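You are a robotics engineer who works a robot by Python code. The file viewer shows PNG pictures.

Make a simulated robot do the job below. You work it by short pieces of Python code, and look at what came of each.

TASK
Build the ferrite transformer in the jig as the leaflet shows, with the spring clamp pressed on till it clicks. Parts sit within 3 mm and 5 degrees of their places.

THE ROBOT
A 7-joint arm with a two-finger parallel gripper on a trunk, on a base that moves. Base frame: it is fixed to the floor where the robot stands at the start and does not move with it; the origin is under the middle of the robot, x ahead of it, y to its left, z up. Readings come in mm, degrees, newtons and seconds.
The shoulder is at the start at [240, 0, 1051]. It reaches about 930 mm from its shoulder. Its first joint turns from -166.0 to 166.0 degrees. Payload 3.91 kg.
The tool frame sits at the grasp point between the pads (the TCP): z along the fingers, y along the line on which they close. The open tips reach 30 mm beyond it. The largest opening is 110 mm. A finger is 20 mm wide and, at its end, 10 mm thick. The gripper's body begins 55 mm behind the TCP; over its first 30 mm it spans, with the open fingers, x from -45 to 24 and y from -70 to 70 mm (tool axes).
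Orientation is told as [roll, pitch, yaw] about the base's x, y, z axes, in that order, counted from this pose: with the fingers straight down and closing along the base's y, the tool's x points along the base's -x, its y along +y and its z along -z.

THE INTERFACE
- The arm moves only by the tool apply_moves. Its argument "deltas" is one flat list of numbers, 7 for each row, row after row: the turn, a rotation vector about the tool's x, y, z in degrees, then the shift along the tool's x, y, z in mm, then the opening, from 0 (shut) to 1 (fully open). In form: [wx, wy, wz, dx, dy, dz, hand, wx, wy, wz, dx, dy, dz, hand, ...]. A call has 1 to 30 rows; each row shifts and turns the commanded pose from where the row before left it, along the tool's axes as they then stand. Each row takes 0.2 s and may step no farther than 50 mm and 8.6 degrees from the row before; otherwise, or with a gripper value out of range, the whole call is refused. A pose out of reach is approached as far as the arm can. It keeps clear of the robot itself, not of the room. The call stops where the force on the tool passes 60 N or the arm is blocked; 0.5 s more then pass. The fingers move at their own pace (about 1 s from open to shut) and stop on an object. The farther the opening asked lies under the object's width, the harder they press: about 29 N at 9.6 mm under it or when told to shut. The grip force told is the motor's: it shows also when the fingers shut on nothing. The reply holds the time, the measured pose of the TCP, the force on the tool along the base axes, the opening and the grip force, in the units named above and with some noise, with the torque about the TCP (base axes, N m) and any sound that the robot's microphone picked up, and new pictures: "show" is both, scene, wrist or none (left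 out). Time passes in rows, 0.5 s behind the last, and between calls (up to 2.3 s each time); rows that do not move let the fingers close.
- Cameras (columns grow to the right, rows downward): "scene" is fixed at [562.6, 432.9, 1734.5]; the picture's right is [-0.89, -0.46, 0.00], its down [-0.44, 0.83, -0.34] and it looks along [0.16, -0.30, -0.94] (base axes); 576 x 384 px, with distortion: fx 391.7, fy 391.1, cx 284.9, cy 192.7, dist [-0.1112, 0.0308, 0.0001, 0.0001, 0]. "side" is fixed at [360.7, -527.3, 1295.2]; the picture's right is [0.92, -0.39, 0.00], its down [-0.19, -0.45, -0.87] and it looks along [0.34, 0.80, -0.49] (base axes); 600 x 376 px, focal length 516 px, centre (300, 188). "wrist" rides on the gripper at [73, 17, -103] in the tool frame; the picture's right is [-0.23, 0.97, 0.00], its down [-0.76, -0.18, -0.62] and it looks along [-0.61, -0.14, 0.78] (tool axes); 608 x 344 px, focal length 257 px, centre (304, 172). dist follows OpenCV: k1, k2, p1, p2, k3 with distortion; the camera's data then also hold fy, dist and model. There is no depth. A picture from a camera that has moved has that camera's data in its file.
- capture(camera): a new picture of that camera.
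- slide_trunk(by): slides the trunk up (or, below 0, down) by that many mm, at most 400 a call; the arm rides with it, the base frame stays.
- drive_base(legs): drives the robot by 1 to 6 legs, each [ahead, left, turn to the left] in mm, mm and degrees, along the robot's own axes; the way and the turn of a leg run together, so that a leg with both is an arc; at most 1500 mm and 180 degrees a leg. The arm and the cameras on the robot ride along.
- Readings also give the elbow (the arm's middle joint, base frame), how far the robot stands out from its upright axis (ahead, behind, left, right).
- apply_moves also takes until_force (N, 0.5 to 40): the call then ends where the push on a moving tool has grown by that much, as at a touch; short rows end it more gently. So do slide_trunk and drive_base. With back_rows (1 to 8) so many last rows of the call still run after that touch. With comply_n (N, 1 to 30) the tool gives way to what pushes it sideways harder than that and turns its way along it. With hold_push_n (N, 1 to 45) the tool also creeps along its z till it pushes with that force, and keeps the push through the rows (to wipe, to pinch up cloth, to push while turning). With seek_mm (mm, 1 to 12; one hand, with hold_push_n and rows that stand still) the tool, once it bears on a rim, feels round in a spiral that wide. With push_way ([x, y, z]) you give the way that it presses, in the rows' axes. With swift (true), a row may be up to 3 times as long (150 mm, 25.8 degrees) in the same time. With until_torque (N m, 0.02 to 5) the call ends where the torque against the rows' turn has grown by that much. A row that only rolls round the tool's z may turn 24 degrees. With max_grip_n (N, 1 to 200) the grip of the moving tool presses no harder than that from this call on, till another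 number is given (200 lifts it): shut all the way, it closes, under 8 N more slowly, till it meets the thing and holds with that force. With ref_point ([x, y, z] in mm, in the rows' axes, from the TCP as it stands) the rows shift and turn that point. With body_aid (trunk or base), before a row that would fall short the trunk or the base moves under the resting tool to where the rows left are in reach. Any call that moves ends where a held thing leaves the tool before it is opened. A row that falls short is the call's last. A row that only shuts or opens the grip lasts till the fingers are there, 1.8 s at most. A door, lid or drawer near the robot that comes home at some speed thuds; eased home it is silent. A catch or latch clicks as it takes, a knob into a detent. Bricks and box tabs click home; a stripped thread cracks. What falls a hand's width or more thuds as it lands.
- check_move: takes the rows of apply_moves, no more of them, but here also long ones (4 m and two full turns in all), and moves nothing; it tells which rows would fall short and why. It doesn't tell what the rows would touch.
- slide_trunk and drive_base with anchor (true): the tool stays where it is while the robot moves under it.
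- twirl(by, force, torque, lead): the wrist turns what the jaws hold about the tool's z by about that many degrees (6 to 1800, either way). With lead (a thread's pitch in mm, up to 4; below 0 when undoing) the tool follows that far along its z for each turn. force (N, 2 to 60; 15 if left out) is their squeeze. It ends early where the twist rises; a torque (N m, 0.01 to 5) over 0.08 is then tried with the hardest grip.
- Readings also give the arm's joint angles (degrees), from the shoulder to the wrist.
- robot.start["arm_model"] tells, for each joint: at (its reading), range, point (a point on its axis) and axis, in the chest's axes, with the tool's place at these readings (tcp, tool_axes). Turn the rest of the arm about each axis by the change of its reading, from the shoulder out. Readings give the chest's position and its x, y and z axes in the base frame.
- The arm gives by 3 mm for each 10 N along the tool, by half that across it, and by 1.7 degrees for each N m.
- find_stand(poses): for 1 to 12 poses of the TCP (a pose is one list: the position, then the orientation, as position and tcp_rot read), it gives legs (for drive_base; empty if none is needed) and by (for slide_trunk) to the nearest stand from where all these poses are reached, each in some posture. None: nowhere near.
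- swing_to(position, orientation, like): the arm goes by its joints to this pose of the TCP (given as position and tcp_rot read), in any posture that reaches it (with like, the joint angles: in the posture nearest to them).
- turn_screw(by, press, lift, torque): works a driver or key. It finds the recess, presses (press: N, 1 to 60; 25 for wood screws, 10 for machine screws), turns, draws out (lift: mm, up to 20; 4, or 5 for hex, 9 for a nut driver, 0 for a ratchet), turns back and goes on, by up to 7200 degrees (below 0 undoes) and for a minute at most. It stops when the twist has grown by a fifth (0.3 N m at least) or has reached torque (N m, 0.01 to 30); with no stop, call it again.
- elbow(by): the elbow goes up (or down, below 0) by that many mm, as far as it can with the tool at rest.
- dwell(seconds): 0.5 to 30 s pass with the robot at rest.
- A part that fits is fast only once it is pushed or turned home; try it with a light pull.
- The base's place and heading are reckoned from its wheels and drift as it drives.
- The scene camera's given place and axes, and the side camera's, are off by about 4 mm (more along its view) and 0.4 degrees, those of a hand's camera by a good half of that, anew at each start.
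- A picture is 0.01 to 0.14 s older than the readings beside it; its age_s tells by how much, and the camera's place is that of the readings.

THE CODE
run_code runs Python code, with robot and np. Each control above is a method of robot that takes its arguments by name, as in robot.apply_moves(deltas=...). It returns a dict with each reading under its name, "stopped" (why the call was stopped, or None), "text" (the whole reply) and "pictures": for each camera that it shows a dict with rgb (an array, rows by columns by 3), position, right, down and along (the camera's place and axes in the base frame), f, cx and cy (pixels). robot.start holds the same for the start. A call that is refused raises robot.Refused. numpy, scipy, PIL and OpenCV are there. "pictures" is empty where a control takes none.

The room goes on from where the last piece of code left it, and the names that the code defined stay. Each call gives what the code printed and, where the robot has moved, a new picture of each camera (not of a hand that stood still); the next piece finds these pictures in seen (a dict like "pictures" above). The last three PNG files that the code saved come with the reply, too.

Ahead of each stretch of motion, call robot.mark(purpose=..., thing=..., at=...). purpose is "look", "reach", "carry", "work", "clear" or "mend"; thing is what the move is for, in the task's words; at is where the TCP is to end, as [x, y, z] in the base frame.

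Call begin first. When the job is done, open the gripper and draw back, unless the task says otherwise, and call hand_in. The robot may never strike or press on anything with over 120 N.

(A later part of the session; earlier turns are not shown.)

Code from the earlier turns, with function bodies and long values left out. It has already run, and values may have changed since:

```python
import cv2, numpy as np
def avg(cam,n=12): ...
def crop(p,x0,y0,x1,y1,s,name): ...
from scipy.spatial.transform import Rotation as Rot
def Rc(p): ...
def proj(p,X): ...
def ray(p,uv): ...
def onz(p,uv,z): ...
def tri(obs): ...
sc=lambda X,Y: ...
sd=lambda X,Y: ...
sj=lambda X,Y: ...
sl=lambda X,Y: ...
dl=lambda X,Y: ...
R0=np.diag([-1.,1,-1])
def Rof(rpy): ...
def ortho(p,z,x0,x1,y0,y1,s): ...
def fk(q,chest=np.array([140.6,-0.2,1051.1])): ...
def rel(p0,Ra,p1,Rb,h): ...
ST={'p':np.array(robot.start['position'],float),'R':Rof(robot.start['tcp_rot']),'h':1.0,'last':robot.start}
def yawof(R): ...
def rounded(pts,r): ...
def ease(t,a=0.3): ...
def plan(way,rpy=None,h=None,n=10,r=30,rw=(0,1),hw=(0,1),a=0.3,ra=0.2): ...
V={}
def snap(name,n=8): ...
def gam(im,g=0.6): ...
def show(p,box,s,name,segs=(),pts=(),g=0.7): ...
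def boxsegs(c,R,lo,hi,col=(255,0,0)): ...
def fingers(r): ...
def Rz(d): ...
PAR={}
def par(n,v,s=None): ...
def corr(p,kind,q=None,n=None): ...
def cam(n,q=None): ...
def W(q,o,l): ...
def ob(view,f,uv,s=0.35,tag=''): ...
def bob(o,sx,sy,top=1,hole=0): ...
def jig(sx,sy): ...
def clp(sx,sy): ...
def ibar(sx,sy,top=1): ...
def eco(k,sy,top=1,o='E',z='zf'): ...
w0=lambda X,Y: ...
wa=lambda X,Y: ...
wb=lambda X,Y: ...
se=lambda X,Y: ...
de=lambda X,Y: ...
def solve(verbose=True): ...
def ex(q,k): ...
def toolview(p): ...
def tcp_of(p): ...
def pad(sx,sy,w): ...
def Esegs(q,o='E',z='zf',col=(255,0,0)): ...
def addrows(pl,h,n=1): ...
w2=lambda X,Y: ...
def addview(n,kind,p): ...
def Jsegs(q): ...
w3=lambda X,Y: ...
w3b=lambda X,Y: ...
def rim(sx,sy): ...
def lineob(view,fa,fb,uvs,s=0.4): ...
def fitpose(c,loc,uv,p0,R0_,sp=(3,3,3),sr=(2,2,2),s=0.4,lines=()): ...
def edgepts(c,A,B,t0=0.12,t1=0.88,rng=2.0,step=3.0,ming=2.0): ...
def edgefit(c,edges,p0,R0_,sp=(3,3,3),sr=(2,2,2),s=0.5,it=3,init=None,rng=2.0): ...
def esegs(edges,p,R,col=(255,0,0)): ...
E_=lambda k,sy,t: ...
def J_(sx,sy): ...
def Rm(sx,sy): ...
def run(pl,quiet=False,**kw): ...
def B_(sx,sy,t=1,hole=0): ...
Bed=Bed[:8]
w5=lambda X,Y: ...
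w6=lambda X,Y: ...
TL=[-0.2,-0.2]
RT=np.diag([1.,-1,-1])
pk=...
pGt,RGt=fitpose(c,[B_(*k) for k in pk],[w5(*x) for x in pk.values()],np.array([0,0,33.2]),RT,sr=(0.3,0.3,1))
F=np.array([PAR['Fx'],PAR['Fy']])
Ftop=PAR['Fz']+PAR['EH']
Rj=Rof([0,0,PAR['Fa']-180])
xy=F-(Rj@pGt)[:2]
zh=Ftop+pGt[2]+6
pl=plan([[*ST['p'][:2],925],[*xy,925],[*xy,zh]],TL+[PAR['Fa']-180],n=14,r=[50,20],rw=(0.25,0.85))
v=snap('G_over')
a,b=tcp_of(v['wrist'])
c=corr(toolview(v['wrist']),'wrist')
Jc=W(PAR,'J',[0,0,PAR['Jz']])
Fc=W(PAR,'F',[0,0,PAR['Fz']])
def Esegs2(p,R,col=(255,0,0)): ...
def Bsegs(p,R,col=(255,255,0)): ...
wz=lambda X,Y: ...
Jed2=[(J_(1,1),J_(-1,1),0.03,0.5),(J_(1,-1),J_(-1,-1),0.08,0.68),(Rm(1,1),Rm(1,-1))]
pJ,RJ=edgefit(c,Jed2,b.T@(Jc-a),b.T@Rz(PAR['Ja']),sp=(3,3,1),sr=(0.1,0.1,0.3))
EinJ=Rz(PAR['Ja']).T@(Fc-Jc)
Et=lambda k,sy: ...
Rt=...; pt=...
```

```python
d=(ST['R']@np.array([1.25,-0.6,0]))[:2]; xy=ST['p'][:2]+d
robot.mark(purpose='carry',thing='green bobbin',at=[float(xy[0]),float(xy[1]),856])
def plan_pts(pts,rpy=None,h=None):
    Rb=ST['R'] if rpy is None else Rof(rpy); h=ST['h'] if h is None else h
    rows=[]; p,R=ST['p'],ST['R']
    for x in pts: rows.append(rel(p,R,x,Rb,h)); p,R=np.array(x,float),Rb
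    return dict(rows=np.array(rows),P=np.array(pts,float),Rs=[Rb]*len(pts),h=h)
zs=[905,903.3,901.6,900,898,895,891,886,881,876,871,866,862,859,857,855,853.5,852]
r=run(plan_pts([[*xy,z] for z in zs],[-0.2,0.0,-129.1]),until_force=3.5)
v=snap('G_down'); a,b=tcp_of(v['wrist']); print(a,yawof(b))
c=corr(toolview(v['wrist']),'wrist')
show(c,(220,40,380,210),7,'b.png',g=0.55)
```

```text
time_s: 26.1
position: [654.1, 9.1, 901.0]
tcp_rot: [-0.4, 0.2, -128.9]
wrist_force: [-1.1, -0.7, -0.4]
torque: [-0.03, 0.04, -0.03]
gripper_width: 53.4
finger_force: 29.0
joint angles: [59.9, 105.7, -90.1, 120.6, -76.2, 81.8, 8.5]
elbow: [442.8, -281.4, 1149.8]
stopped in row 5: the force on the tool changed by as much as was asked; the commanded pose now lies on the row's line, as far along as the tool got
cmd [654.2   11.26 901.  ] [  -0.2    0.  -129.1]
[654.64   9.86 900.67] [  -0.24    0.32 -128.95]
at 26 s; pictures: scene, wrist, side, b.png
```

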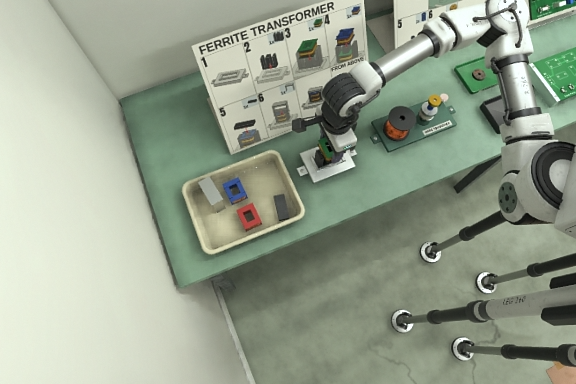

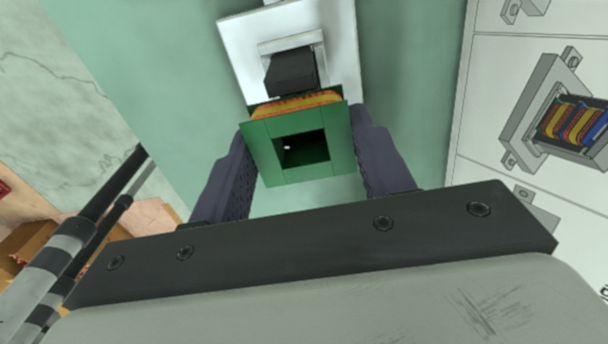

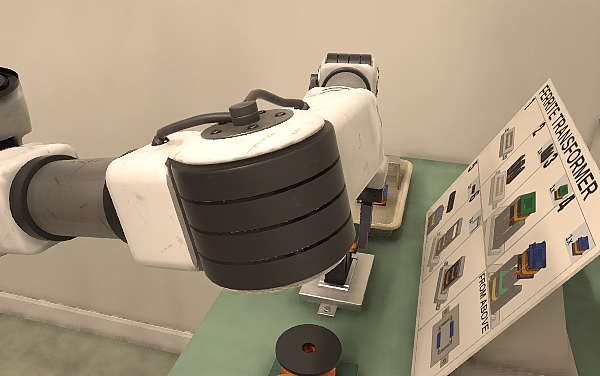

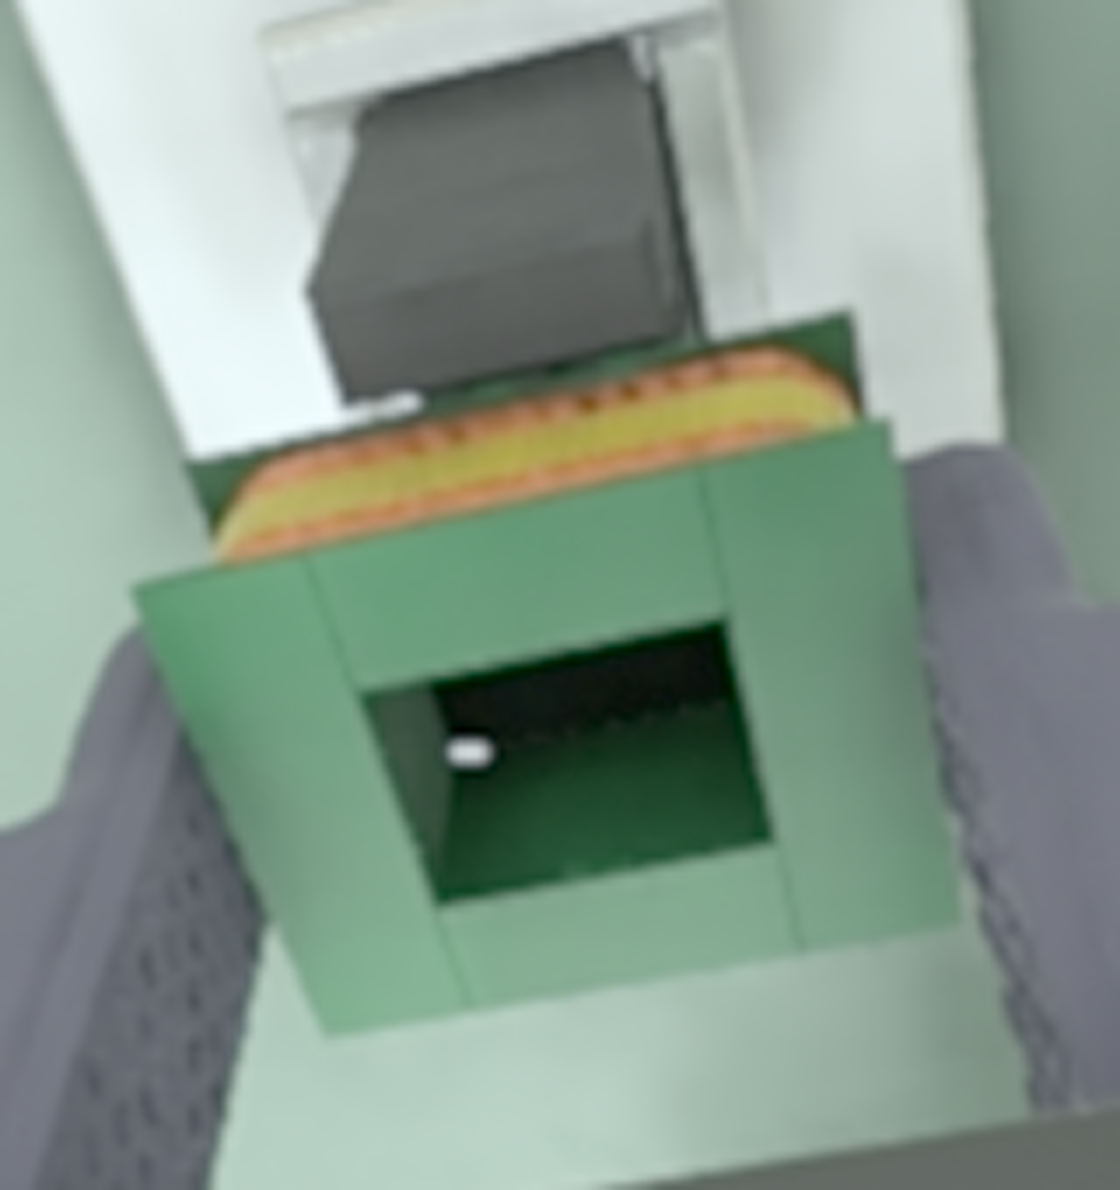

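```python
wz=lambda X,Y:(220+X/7,40+Y/7)
pJ,RJ=edgefit(c,Jed2,b.T@(Jc-a),b.T@Rz(PAR['Ja']),sp=(3,3,1),sr=(0.1,0.1,0.3)); print('jig in tool',pJ)
print('E top via jig',pJ+RJ@(EinJ+[0,0,PAR['EH']]))
pt,Rt=fitpose(c,[Et(3,1),Et(2,1)],[wz(305,293),wz(341,409)],pJ+RJ@(EinJ+[0,0,PAR['EH']]),RJ,sp=(3,3,0.4),sr=(0.1,0.1,0.3),lines=[(Et(-1,1),Et(-1,-1),[wz(470,740)])])
print('E top direct',pt,'bobbin bottom',pGt,'rel rot',np.degrees(Rot.from_matrix(RGt.T@Rt).as_rotvec()))
print(proj(c,[pGt+RGt@np.array(B_(*k)) for k in pk])*7-np.array([220,40])*7)
show(c,(250,50,350,175),10,'a.png',Esegs2(pt-Rt@np.array([0,0,PAR['EH']]),Rt)+boxsegs(pGt,RGt,B_(-1,-1,0),B_(1,1,0),(255,255,0))+boxsegs(pGt,RGt,B_(-1,-1,0,1),B_(1,1,0,1),(255,255,0)),g=0.45)
show(v['side'],(310,190,390,300),10,'b.png')
```

```text
dx [ 1.12 -0.38  0.22  0.   -0.   -0.01] sd [0.08 0.07 0.22 0.1  0.1  0.12]
  res 24:0.00 33:-0.00 16:-0.00
jig in tool [-0.63  0.26 88.59]
E top via jig [ 0.52  0.04 31.82]
dx [-0.54  0.22 -0.22 -0.   -0.01 -0.  ] sd [0.21 0.23 0.38 0.1  0.1  0.3 ] maxres 0.5209676699129422
E top direct [-0.03 -0.18 32.04] bobbin bottom [ 0.02  0.14 31.29] rel rot [-0.49 -0.07 -0.41]
[[ 127.86  588.52]
 [ 895.21  419.23]
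 [ 962.8   926.48]
 [ 324.24 1042.17]
 [ 359.15  691.49]
 [ 729.43  614.31]
 [ 776.56  842.32]
 [ 436.56  906.99]
 [ 181.54  461.04]
 [ 855.26  306.15]]
at 26 s; pictures: a.png, b.png
```

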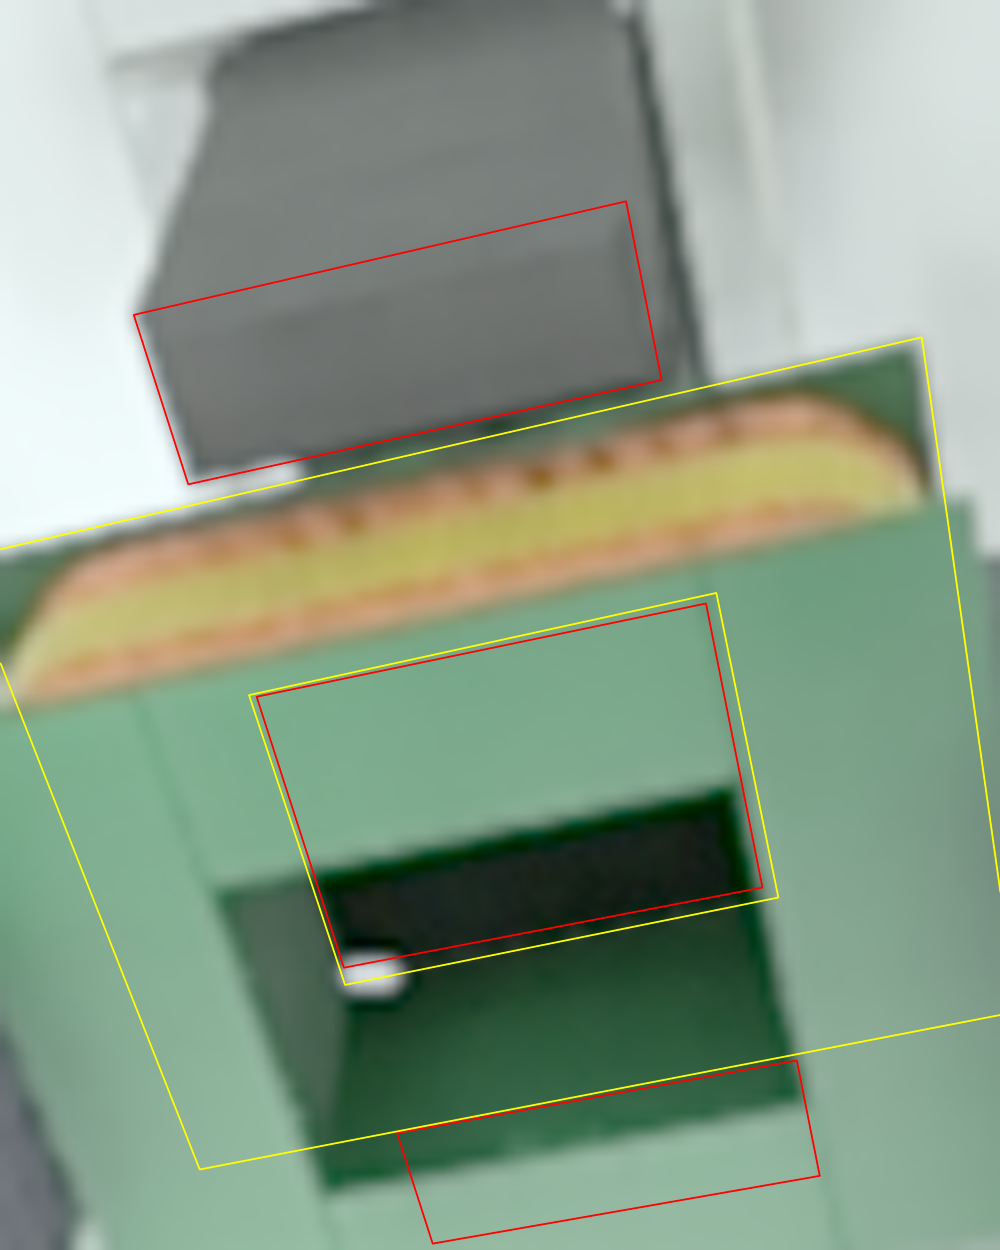

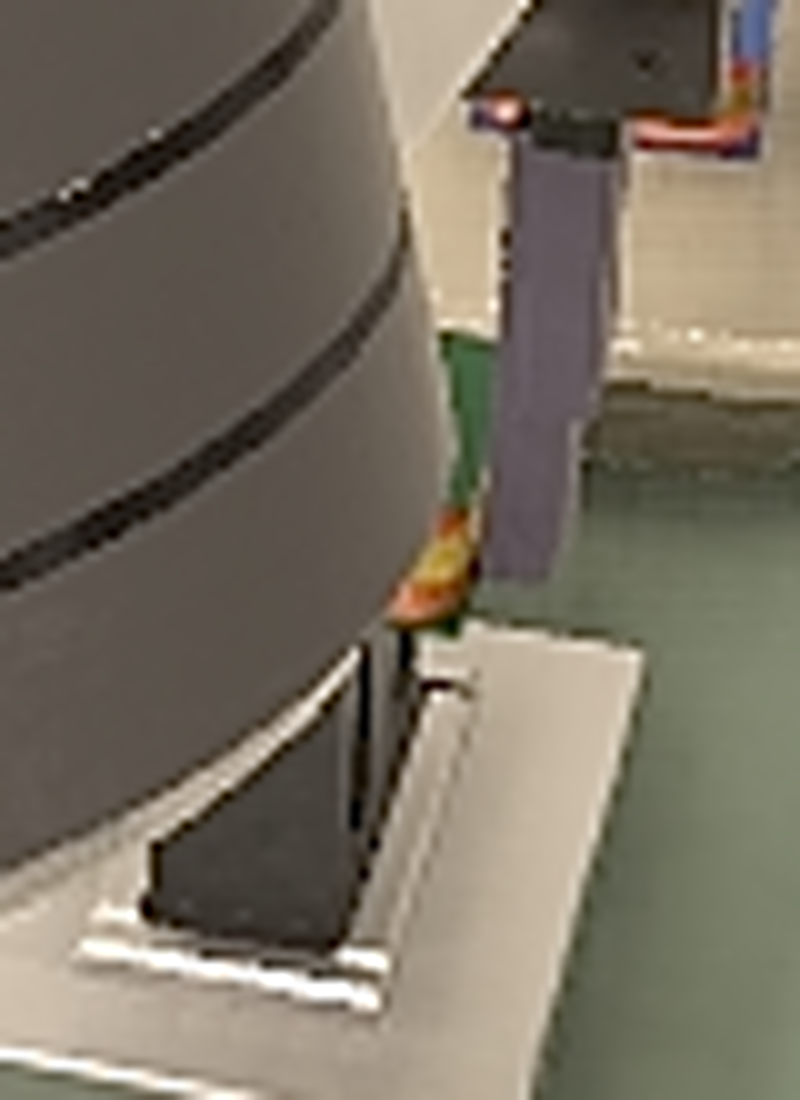

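```python
def lin(p): return (p['rgb'][...,0]/255.)**2.2
L=lin(v['wrist'])
np.set_printoptions(precision=2,suppress=True,linewidth=200)
print((L[134:153,278:295]*100).round().astype(int))
print((L[91:104,262:284]*100).round().astype(int))
L=lin(V['G_over']['wrist'])
print((L[134:153,278:295]*100).round().astype(int))
for P_ in ([22,-13,32],[-10,-13,32]):
    P_=np.array(P_,float); u=proj(c,[P_,P_+[1,0,0],P_+[0,1,0],P_+[0,0,1]]); print(u[0],u[1:]-u[0])
```

```text
[[ 3  3  4  4  4  4  4  4  4  4  4  3  2  1  1  1  0]
 [ 4  4  4  4  4  3  3  2  1  1  1  1  0  0  0  0  0]
 [ 3  3  2  1  1  1  0  0  0  0  0  0  0  0  0  0  0]
 [ 1  1  0  0  0  0  0  0  0  0  0  0  0  0  0  0  0]
 [ 0  0  0  0  0  0  0  0  0  0  0  0  0  0  0  0  0]
 [ 0  0  0  0  0  0  0  0  0  0  0  0  0  0  0  0  0]
 [ 0  0  0  0  0  0  0  0  0  0  0  0  0  0  0  0  0]
 [ 0  0  0  0  0  0  0  0  0  0  0  0  0  0  0  0  0]
 [ 0  0  0  0  0  0  0  0  0  0  0  0  0  0  0  0  0]
 [ 0  0  0  0  0  0  0  0  0  0  0  0  0  0  0  0  0]
 [ 0  0  0  0  0  0  0  0  0  0  0  0  0  0  0  0  0]
 [ 0  0  0  0  0  0  0  1  1  1  1  0  0  0  0  0  0]
 [ 0  0  0  0  0  0  5 15 19 20 16  5  0  0  0  0  0]
 [ 0  0  0  0  0  1 12 34 42 44 35 11  1  0  0  0  0]
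 [ 0  0  0  0  0  0  5 15 19 20 16  5  0  0  0  0  0]
 [ 0  0  0  0  0  0  0  1  1  1  1  0  0  0  0  0  0]
 [ 0  0  0  0  0  0  0  0  0  0  0  0  0  0  0  0  0]
 [ 0  0  0  0  0  0  0  0  0  0  0  0  0  0  0  0  0]
 [ 0  0  0  0  0  0  0  0  0  0  0  0  0  0  0  0  0]]
[[73 75 76 64 25  4  2  2  2  2  2  2  2  2  2  2  2  1  1  1  1  1]
 [74 74 76 71 39 10  2  2  2  2  2  2  2  2  2  2  1  2  1  2  1  1]
 [74 74 76 75 54 17  2  1  2  2  2  2  2  2  2  1  1  1  2  1  1  1]
 [75 74 75 77 65 26  4  1  1  2  2  2  2  1  1  1  1  1  1  1  1  1]
 [75 75 75 77 72 39 10  1  1  1  1  1  1  1  1  2  2  1  0  0  0  0]
 [75 75 75 77 77 55 17  1  1  1  1  1  2  4  9 15 16  7  1  0  0  0]
 [76 76 76 77 78 65 25  5  4  8 10  9 12 18 26 35 36 17  3  0  0  0]
 [76 76 76 77 78 72 44 26 25 29 27 21 24 26 24 20 17  7  1  1  1  1]
 [77 77 78 78 79 76 63 50 44 35 24 13 11 10  8  4  2  1  1  1  1  2]
 [77 75 70 67 64 57 43 27 19 13  8  3  2  2  2  1  2  3  4  5  5  5]
 [57 48 35 26 22 19 12  5  3  2  2  2  3  3  4  4  5  8 11 13 12 10]
 [19 14  9  4  3  3  3  3  3  4  6  8  9  9  9 10 11 13 17 20 19 16]
 [ 3  3  3  4  6  8  8  9 10 11 14 16 17 17 16 15 14 15 18 22 23 20]]
[[ 3  3  3  3  4  4  4  4  4  4  4  3  2  1  1  1  0]
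 [ 3  3  4  4  4  3  2  2  1  1  1  1  0  0  0  0  0]
 [ 3  3  6 11  5  1  0  0  0  0  0  0  0  0  0  0  0]
 [ 1  1 15 33 14  1  0  0  0  0  0  0  0  0  0  0  0]
 [ 0  1 19 43 20  1  0  0  0  0  0  0  0  0  0  0  0]
 [ 0  1 14 37 25  6  0  0  0  0  0  0  0  0  0  0  0]
 [ 0  1  5 25 39 16  2  1  1  1  1  1  0  0  0  0  0]
 [ 0  0  2 20 46 26 14 19 20 17 19 16  5  0  0  0  0]
 [ 0  0  1 15 41 44 49 60 60 55 58 47 15  1  0  0  0]
 [ 0  0  1  5 28 60 76 79 79 77 78 59 19  1  0  0  0]
 [ 0  0  0  2 20 62 79 78 78 78 76 52 15  1  0  0  0]
 [ 1  0  0  1 13 48 75 78 77 78 74 46 13  1  0  0  0]
 [ 1  0  0  0  5 29 68 79 79 79 69 39 10  1  0  0  0]
 [ 1  0  0  0  1 18 54 66 65 61 44 19  4  0  0  0  0]
 [ 1  0  0  0  1  8 24 24 22 19 12  3  0  0  0  0  0]
 [ 0  0  0  0  0  2  4  3  1  1  1  0  0  0  0  0  0]
 [ 0  0  0  0  0  0  0  0  0  0  0  0  0  0  0  0  0]
 [ 0  0  0  0  0  0  0  0  0  0  0  0  0  0  0  0  0]
 [ 0  0  0  0  0  0  0  0  0  0  0  0  0  0  0  0  0]]
[269.55  99.48] [[-0.56 -1.71]
 [ 1.75 -0.4 ]
 [ 0.19 -0.73]]
[285.29 147.44] [[-0.43 -1.32]
 [ 1.55 -0.31]
 [ 0.09 -0.87]]
at 26 s; pictures: none, as the robot has not moved
```

```python
d=(ST['R']@np.array([-0.25,-0.6,0]))[:2]; xy=ST['p'][:2]+d
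robot.mark(purpose='carry',thing='green bobbin',at=[float(xy[0]),float(xy[1]),856])
zs=[901.2,900.5,899.3,897.5,895,891,886,881,876,871,866,862,859,857,855,853.5,852]
r=run(plan_pts([[*xy,z] for z in zs],[-0.1,-0.1,-129.2]),until_force=4)
v=snap('G_down2'); a,b=tcp_of(v['wrist']); print(a,yawof(b))
c=corr(toolview(v['wrist']),'wrist')
pJ,RJ=edgefit(c,Jed2,b.T@(Jc-a),b.T@Rz(PAR['Ja']),sp=(3,3,1),sr=(0.1,0.1,0.3)); print('jig in tool',pJ)
print('E top via jig',pJ+RJ@(EinJ+[0,0,PAR['EH']]))
show(c,(220,40,380,210),7,'b.png',g=0.55)
```

```text
time_s: 30.0
position: [653.6, 10.8, 855.6]
tcp_rot: [-0.2, 0.0, -129.4]
wrist_force: [0.4, 0.8, 0.4]
torque: [-0.06, 0.03, -0.01]
gripper_width: 53.4
finger_force: 28.4
joint angles: [58.8, 102.9, -95.7, 121.4, -81.6, 78.4, 10.4]
elbow: [449.9, -283.5, 1126.8]
stopped in row 17: the force on the tool changed by as much as was asked; the commanded pose now lies on the row's line, as far along as the tool got
cmd [653.58  11.44 855.6 ] [  -0.1   -0.1 -129.2]
[654.02  10.81 854.5 ] [  -0.09    0.26 -129.53]
dx [-0.16 -0.09 -0.99  0.   -0.02  0.  ] sd [0.09 0.06 0.15 0.1  0.1  0.11]
  res 26:-0.01 34:0.01 22:-0.36
jig in tool [-1.95  0.76 43.64]
E top via jig [ -0.88   0.68 -13.13]
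at 30 s; pictures: scene, wrist, side, b.png
```

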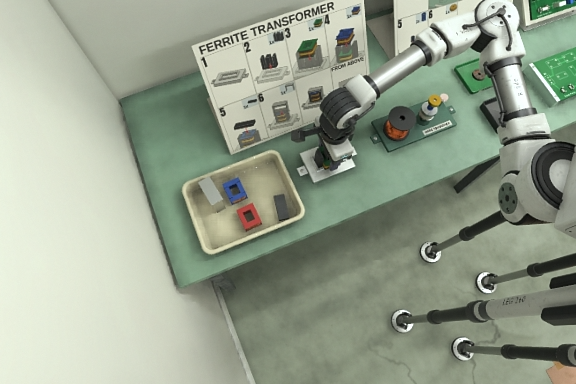

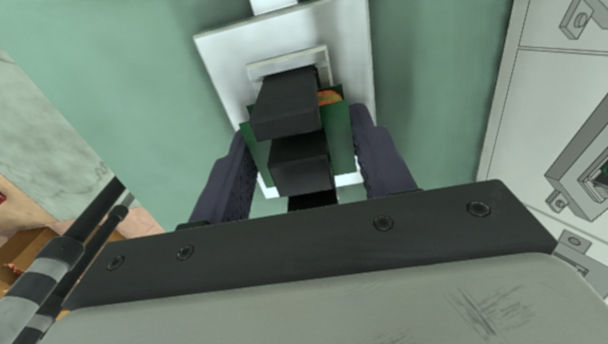

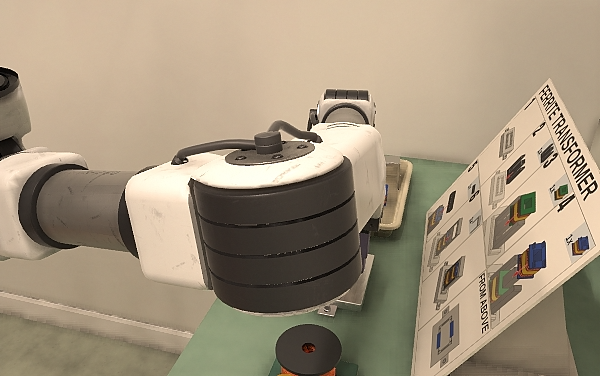

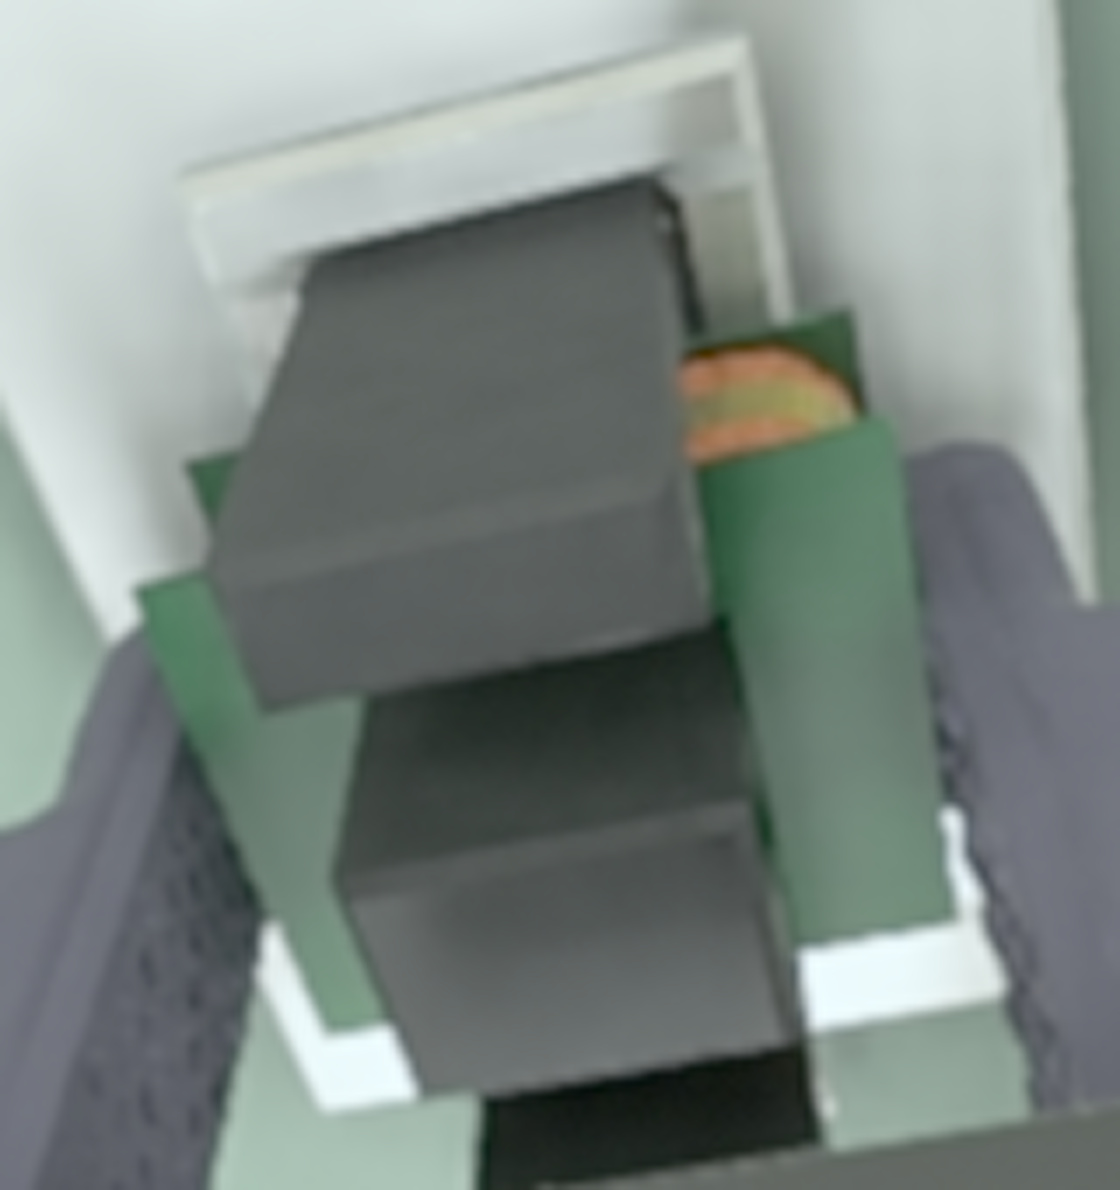

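```python
robot.mark(purpose='clear',thing='green bobbin',at=[float(x) for x in ST['p']])
r=run(plan_pts([ST['p']],h=65/110),quiet=True)
v=snap('G_rel',6); a,b=tcp_of(v['wrist'])
c=corr(toolview(v['wrist']),'wrist')
pJ,RJ=edgefit(c,Jed2,b.T@(Jc-a),b.T@Rz(PAR['Ja']),sp=(3,3,1),sr=(0.1,0.1,0.3)); print('jig in tool',pJ)
show(c,(220,40,380,210),6,'a.png',Esegs2(pJ+RJ@EinJ,RJ),g=0.55)
Bc=np.array([PAR['Bx'],PAR['By']+0.4])
robot.mark(purpose='reach',thing='blue bobbin',at=[float(Bc[0]),float(Bc[1]),835])
pl=plan([[*ST['p'][:2],922],[*Bc,915],[*Bc,872]],[-0.2,-0.3,PAR['Ba']-180],n=15,r=[25,35],rw=(0.3,0.9))
print(pl['mx']); r=run(pl)
v=snap('B_hover'); a,b=tcp_of(v['wrist']); print(a,yawof(b))
addview('W7','wrist',v['wrist']); c=cam('W7')
Bed2=[(B_(1,1),B_(1,-1),0.32,0.68),Bed[1],(B_(-1,1),B_(-1,-1),0.32,0.68),Bed[3]]+Bed[4:]
pB,RB=edgefit(c,Bed2,W(PAR,'B',[0,0,PAR['zf']]),Rz(PAR['Ba']),sr=(0.1,0.1,2)); print(pB,yawof(RB@R0),pB-a)
show(c,(200,30,420,220),5,'b.png',esegs(Bed2,pB,RB))
show(corr(v['side'],'side'),(295,225,380,320),10,'c.png',g=0.7)
```

```text
dx [-0.04 -0.09 -0.77  0.   -0.01  0.05] sd [0.11 0.08 0.16 0.1  0.1  0.14]
  res 27:-0.08 32:-0.00 22:-0.35
jig in tool [-1.82  0.78 43.43]
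(np.float64(0.5012767619693629), np.float64(32.09585543673914))
time_s: 34.6
position: [822.1, 196.6, 872.4]
tcp_rot: [-0.2, -0.2, -125.8]
wrist_force: [0.2, 0.6, 0.1]
torque: [-0.02, 0.02, 0.04]
gripper_width: 65.1
finger_force: 0.1
joint angles: [18.2, 99.8, -98.7, 74.7, -78.0, 84.5, 0.8]
elbow: [591.6, -76.8, 1109.1]
cmd [821.54 196.63 872.  ] [  -0.2   -0.3 -125.6]
[821.23 195.7  872.66] [  -0.07   -0.11 -125.8 ]
dx [ 0.33  0.06  1.69 -0.   -0.03 -0.18] sd [0.15 0.07 0.28 0.1  0.11 0.27]
  res 11:0.16 17:-0.14 10:-0.32 16:0.05 12:-0.29 8:0.14 11:-0.26 8:-0.25
[821.69 196.54 803.19] [-0.   -0.03 54.22] [  0.46   0.84 -69.47]
at 35 s; pictures: scene, wrist, side, a.png, b.png, c.png
```

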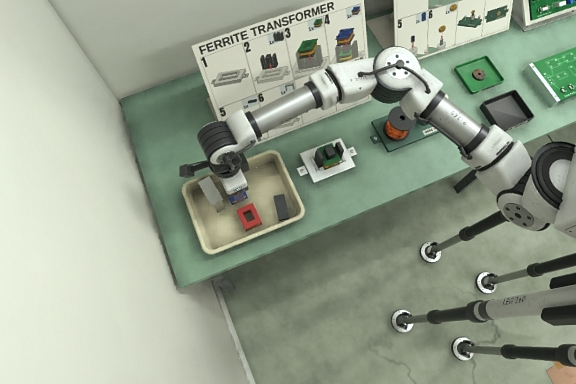

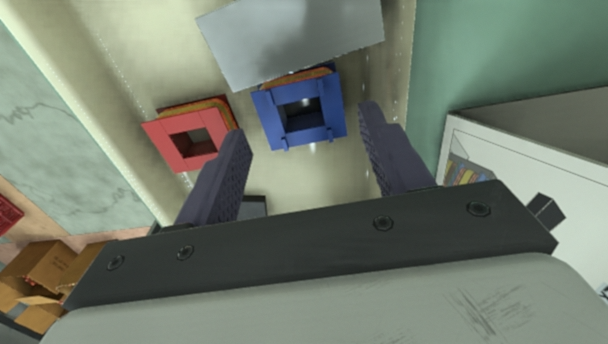

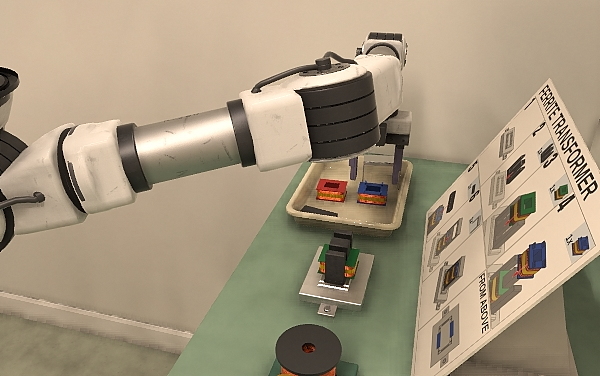

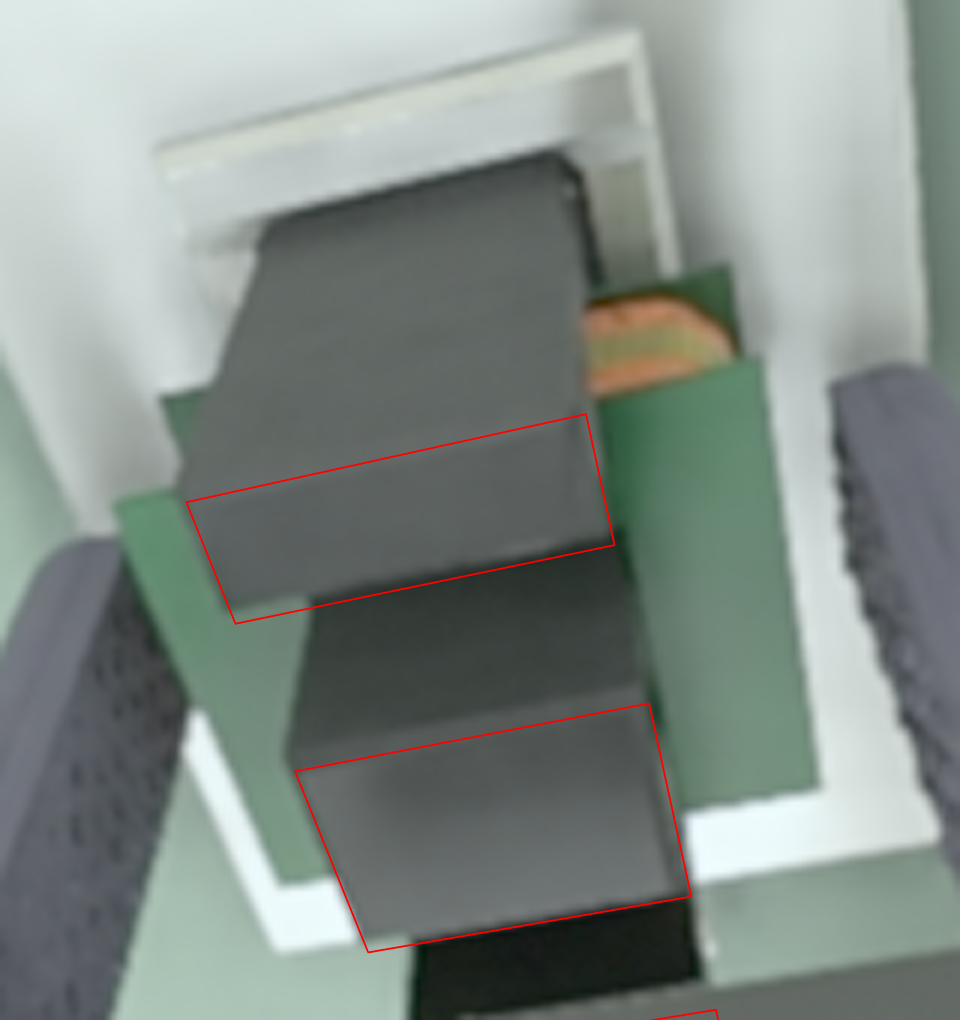

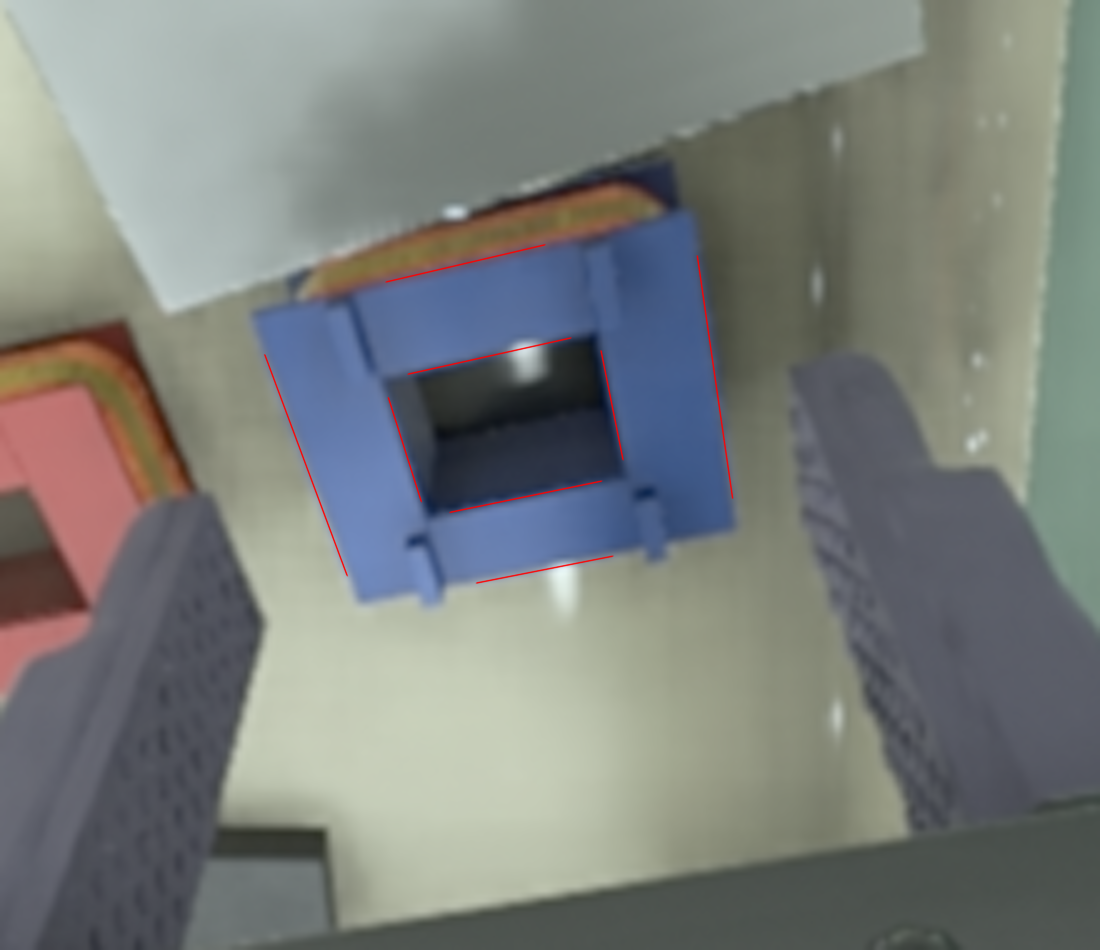

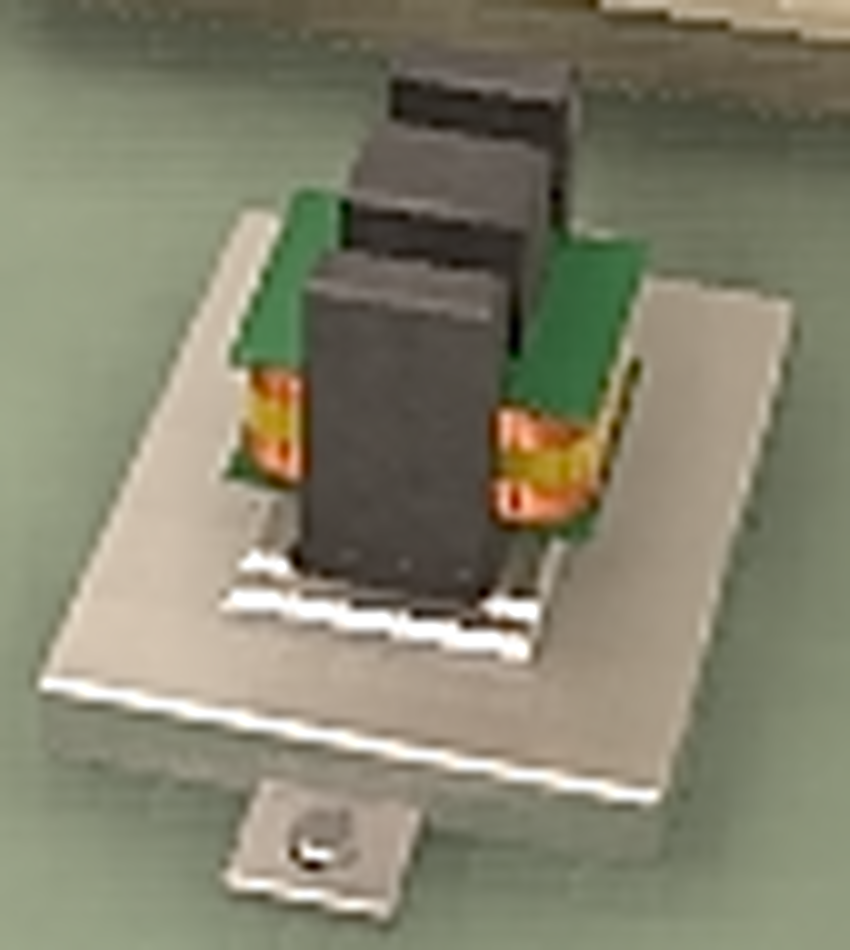

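```python
robot.mark(purpose='reach',thing='blue bobbin',at=[821.8,197.1,835])
r=run(addrows(plan([[821.8,197.1,835]],[-0.2,-0.3,-125.65],n=5),0.0))
v=snap('B_grip',6)
hed=[Bed2[0],Bed2[2]]+Bed[4:]
c=corr(toolview(V['G_grip']['wrist']),'wrist'); pg,Rg=edgefit(c,hed,pGt,RT,sp=(3,3,0.05),sr=(0.05,0.05,1))
c=corr(toolview(v['wrist']),'wrist'); pb,Rb=edgefit(c,hed,pGt,RT,sp=(3,3,0.05),sr=(0.05,0.05,1),rng=2.5)
print(pg,pb)
show(c,(200,30,420,220),5,'a.png',esegs(hed,pb,Rb))
assert 52.5<r['gripper_width']<54.5 and np.abs(pb-pg).max()<1.5
xy=np.array([653.6,11.3])-(Rj@(pb-pg))[:2]
robot.mark(purpose='carry',thing='blue bobbin',at=[float(xy[0]),float(xy[1]),878])
pl=plan([[*ST['p'][:2],925],[*xy,925],[*xy,904]],[-0.1,-0.15,-129.2],n=16,r=[45,20],rw=(0.25,0.85))
r=run(pl)
v=snap('B_over'); a,b=tcp_of(v['wrist']); print(a,yawof(b))
c=corr(toolview(v['wrist']),'wrist')
pJ,RJ=edgefit(c,Jed2,b.T@(Jc-a),b.T@Rz(PAR['Ja']),sp=(3,3,1),sr=(0.1,0.1,0.3)); print('jig in tool',pJ)
print('E top via jig',pJ+RJ@(EinJ+[0,0,PAR['EH']]))
show(c,(220,40,380,210),7,'b.png',g=0.55)
L=lin(v['wrist']); print((L[134:153,278:295]*100).round().astype(int)); print((L[91:104,262:284]*100).round().astype(int))
```

```text
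time_s: 37.1
position: [823.1, 197.8, 836.0]
tcp_rot: [-0.1, -0.2, -125.8]
wrist_force: [0.7, -0.3, 0.0]
torque: [0.0, -0.01, 0.0]
gripper_width: 53.5
finger_force: 29.2
joint angles: [17.8, 97.0, -100.8, 74.6, -80.1, 81.8, 1.1]
elbow: [592.3, -74.1, 1087.6]
cmd [821.8 197.1 835. ] [  -0.2    -0.3  -125.65]
dx [0.25 0.08 0.05 0.   0.03 0.17] sd [0.08 0.08 0.08 0.05 0.06 0.41]
  res 14:-0.63 12:0.08 14:0.12 9:-0.21 13:-0.53 9:-0.21
dx [ 0.8  -0.11 -0.03 -0.   -0.03  0.5 ] sd [0.07 0.07 0.06 0.05 0.07 0.4 ]
  res 13:0.37 12:-0.76 14:0.07 9:0.15 13:-0.06 9:0.15
[ 0.26  0.07 31.24] [ 0.82  0.26 31.32]
time_s: 40.7
position: [654.6, 9.7, 904.2]
tcp_rot: [-0.2, -0.1, -129.2]
wrist_force: [-0.2, -0.3, -1.4]
torque: [-0.01, -0.02, -0.01]
gripper_width: 53.5
finger_force: 28.6
joint angles: [60.0, 106.5, -90.0, 120.6, -75.4, 81.6, 8.6]
elbow: [442.9, -281.1, 1154.4]
cmd [653.1   10.99 904.  ] [  -0.1    -0.15 -129.2 ]
[654.32   9.87 903.9 ] [  -0.19    0.12 -129.28]
dx [ 1.1  -0.76 -0.25 -0.    0.   -0.06] sd [0.11 0.07 0.23 0.1  0.1  0.13]
  res 24:-0.00 31:0.00 9:-0.00
jig in tool [-0.15  0.83 92.3 ]
E top via jig [ 0.8   0.65 35.53]
[[ 5  6  6  5  4  4  3  2  2  1  1  1  0  0  0  0  0]
 [ 6  9  8  6  3  1  1  0  0  0  0  0  0  0  0  0  0]
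 [ 2  3  3  4  2  0  0  0  0  0  0  0  0  0  0  0  0]
 [ 0  0  1  2  3  1  0  0  0  0  0  0  0  0  0  0  0]
 [ 0  0  0  1  3  1  0  0  0  0  0  0  0  0  0  0  0]
 [ 0  0  0  1  3  2  1  0  0  0  0  0  0  0  0  0  0]
 [ 0  0  0  1  6 14  6  0  0  0  0  1  1  0  0  0  0]
 [ 0  0  0  1 17 43 29  7  2  5  9 14 16  6  0  0  0]
 [ 0  0  0  2 22 63 61 34 25 31 35 43 46 18  1  0  0]
 [ 0  0  0  1 17 57 77 73 70 72 67 61 59 22  1  0  0]
 [ 0  0  0  0  6 34 73 80 81 81 80 78 65 23  1  0  0]
 [ 0  0  0  0  2 23 69 82 81 76 71 69 53 17  1  0  0]
 [ 1  0  0  0  1 18 55 69 61 42 27 23 17  5  0  0  0]
 [ 1  1  0  0  0  6 18 23 19 10  3  1  1  0  0  0  0]
 [ 1  0  0  0  0  0  1  1  1  0  0  0  0  0  0  0  0]
 [ 1  0  0  0  0  0  0  0  0  0  0  0  0  0  0  0  0]
 [ 0  0  0  0  0  0  0  0  0  0  0  0  0  0  0  0  0]
 [ 0  0  0  0  0  0  0  0  0  0  0  0  0  0  0  0  0]
 [ 0  0  0  0  0  0  0  0  0  0  0  0  0  0  0  0  0]]
[[ 1  1  1  0  1  1  1  2  2  2  2  2  2  2  2  1  1  1  1  0  0  0]
 [ 1  1  0  0  0  1  1  1  2  2  1  1  1  1  1  0  0  0  0  0  0  0]
 [ 1  0  0  0  0  0  1  1  1  1  0  0  0  0  0  0  0  0  0  0  0  0]
 [ 1  0  0  0  0  0  0  0  0  0  0  0  0  0  0  0  0  0  0  0  0  0]
 [ 0  0  0  0  0  0  0  0  0  0  0  0  0  0  0  0  0  0  0  0  0  0]
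 [ 0  0  0  0  0  0  0  0  0  0  0  0  0  0  0  0  0  0  0  0  0  0]
 [ 0  0  0  0  0  0  0  0  0  0  0  0  0  0  0  1  1  1  1  0  1  1]
 [ 0  0  0  0  0  0  0  0  1  1  1  1  1  1  1  1  1  1  1  1  1  1]
 [ 0  0  1  1  1  1  1  1  2  2  1  1  1  1  1  1  1  1  1  2  4  6]
 [ 1  1  1  2  2  1  1  1  1  1  1  1  1  2  2  3  3  5  7 10 13 17]
 [ 2  2  2  2  1  1  1  1  2  2  3  4  6  9 11 11 10 13 18 21 24 26]
 [ 2  2  2  2  2  3  4  5  7 10 12 14 18 24 25 23 20 20 25 27 26 27]
 [ 3  4  5  7  9 11 14 16 19 23 25 25 26 30 31 29 26 26 29 29 27 28]]
at 41 s; pictures: scene, wrist, side, a.png, b.png
```

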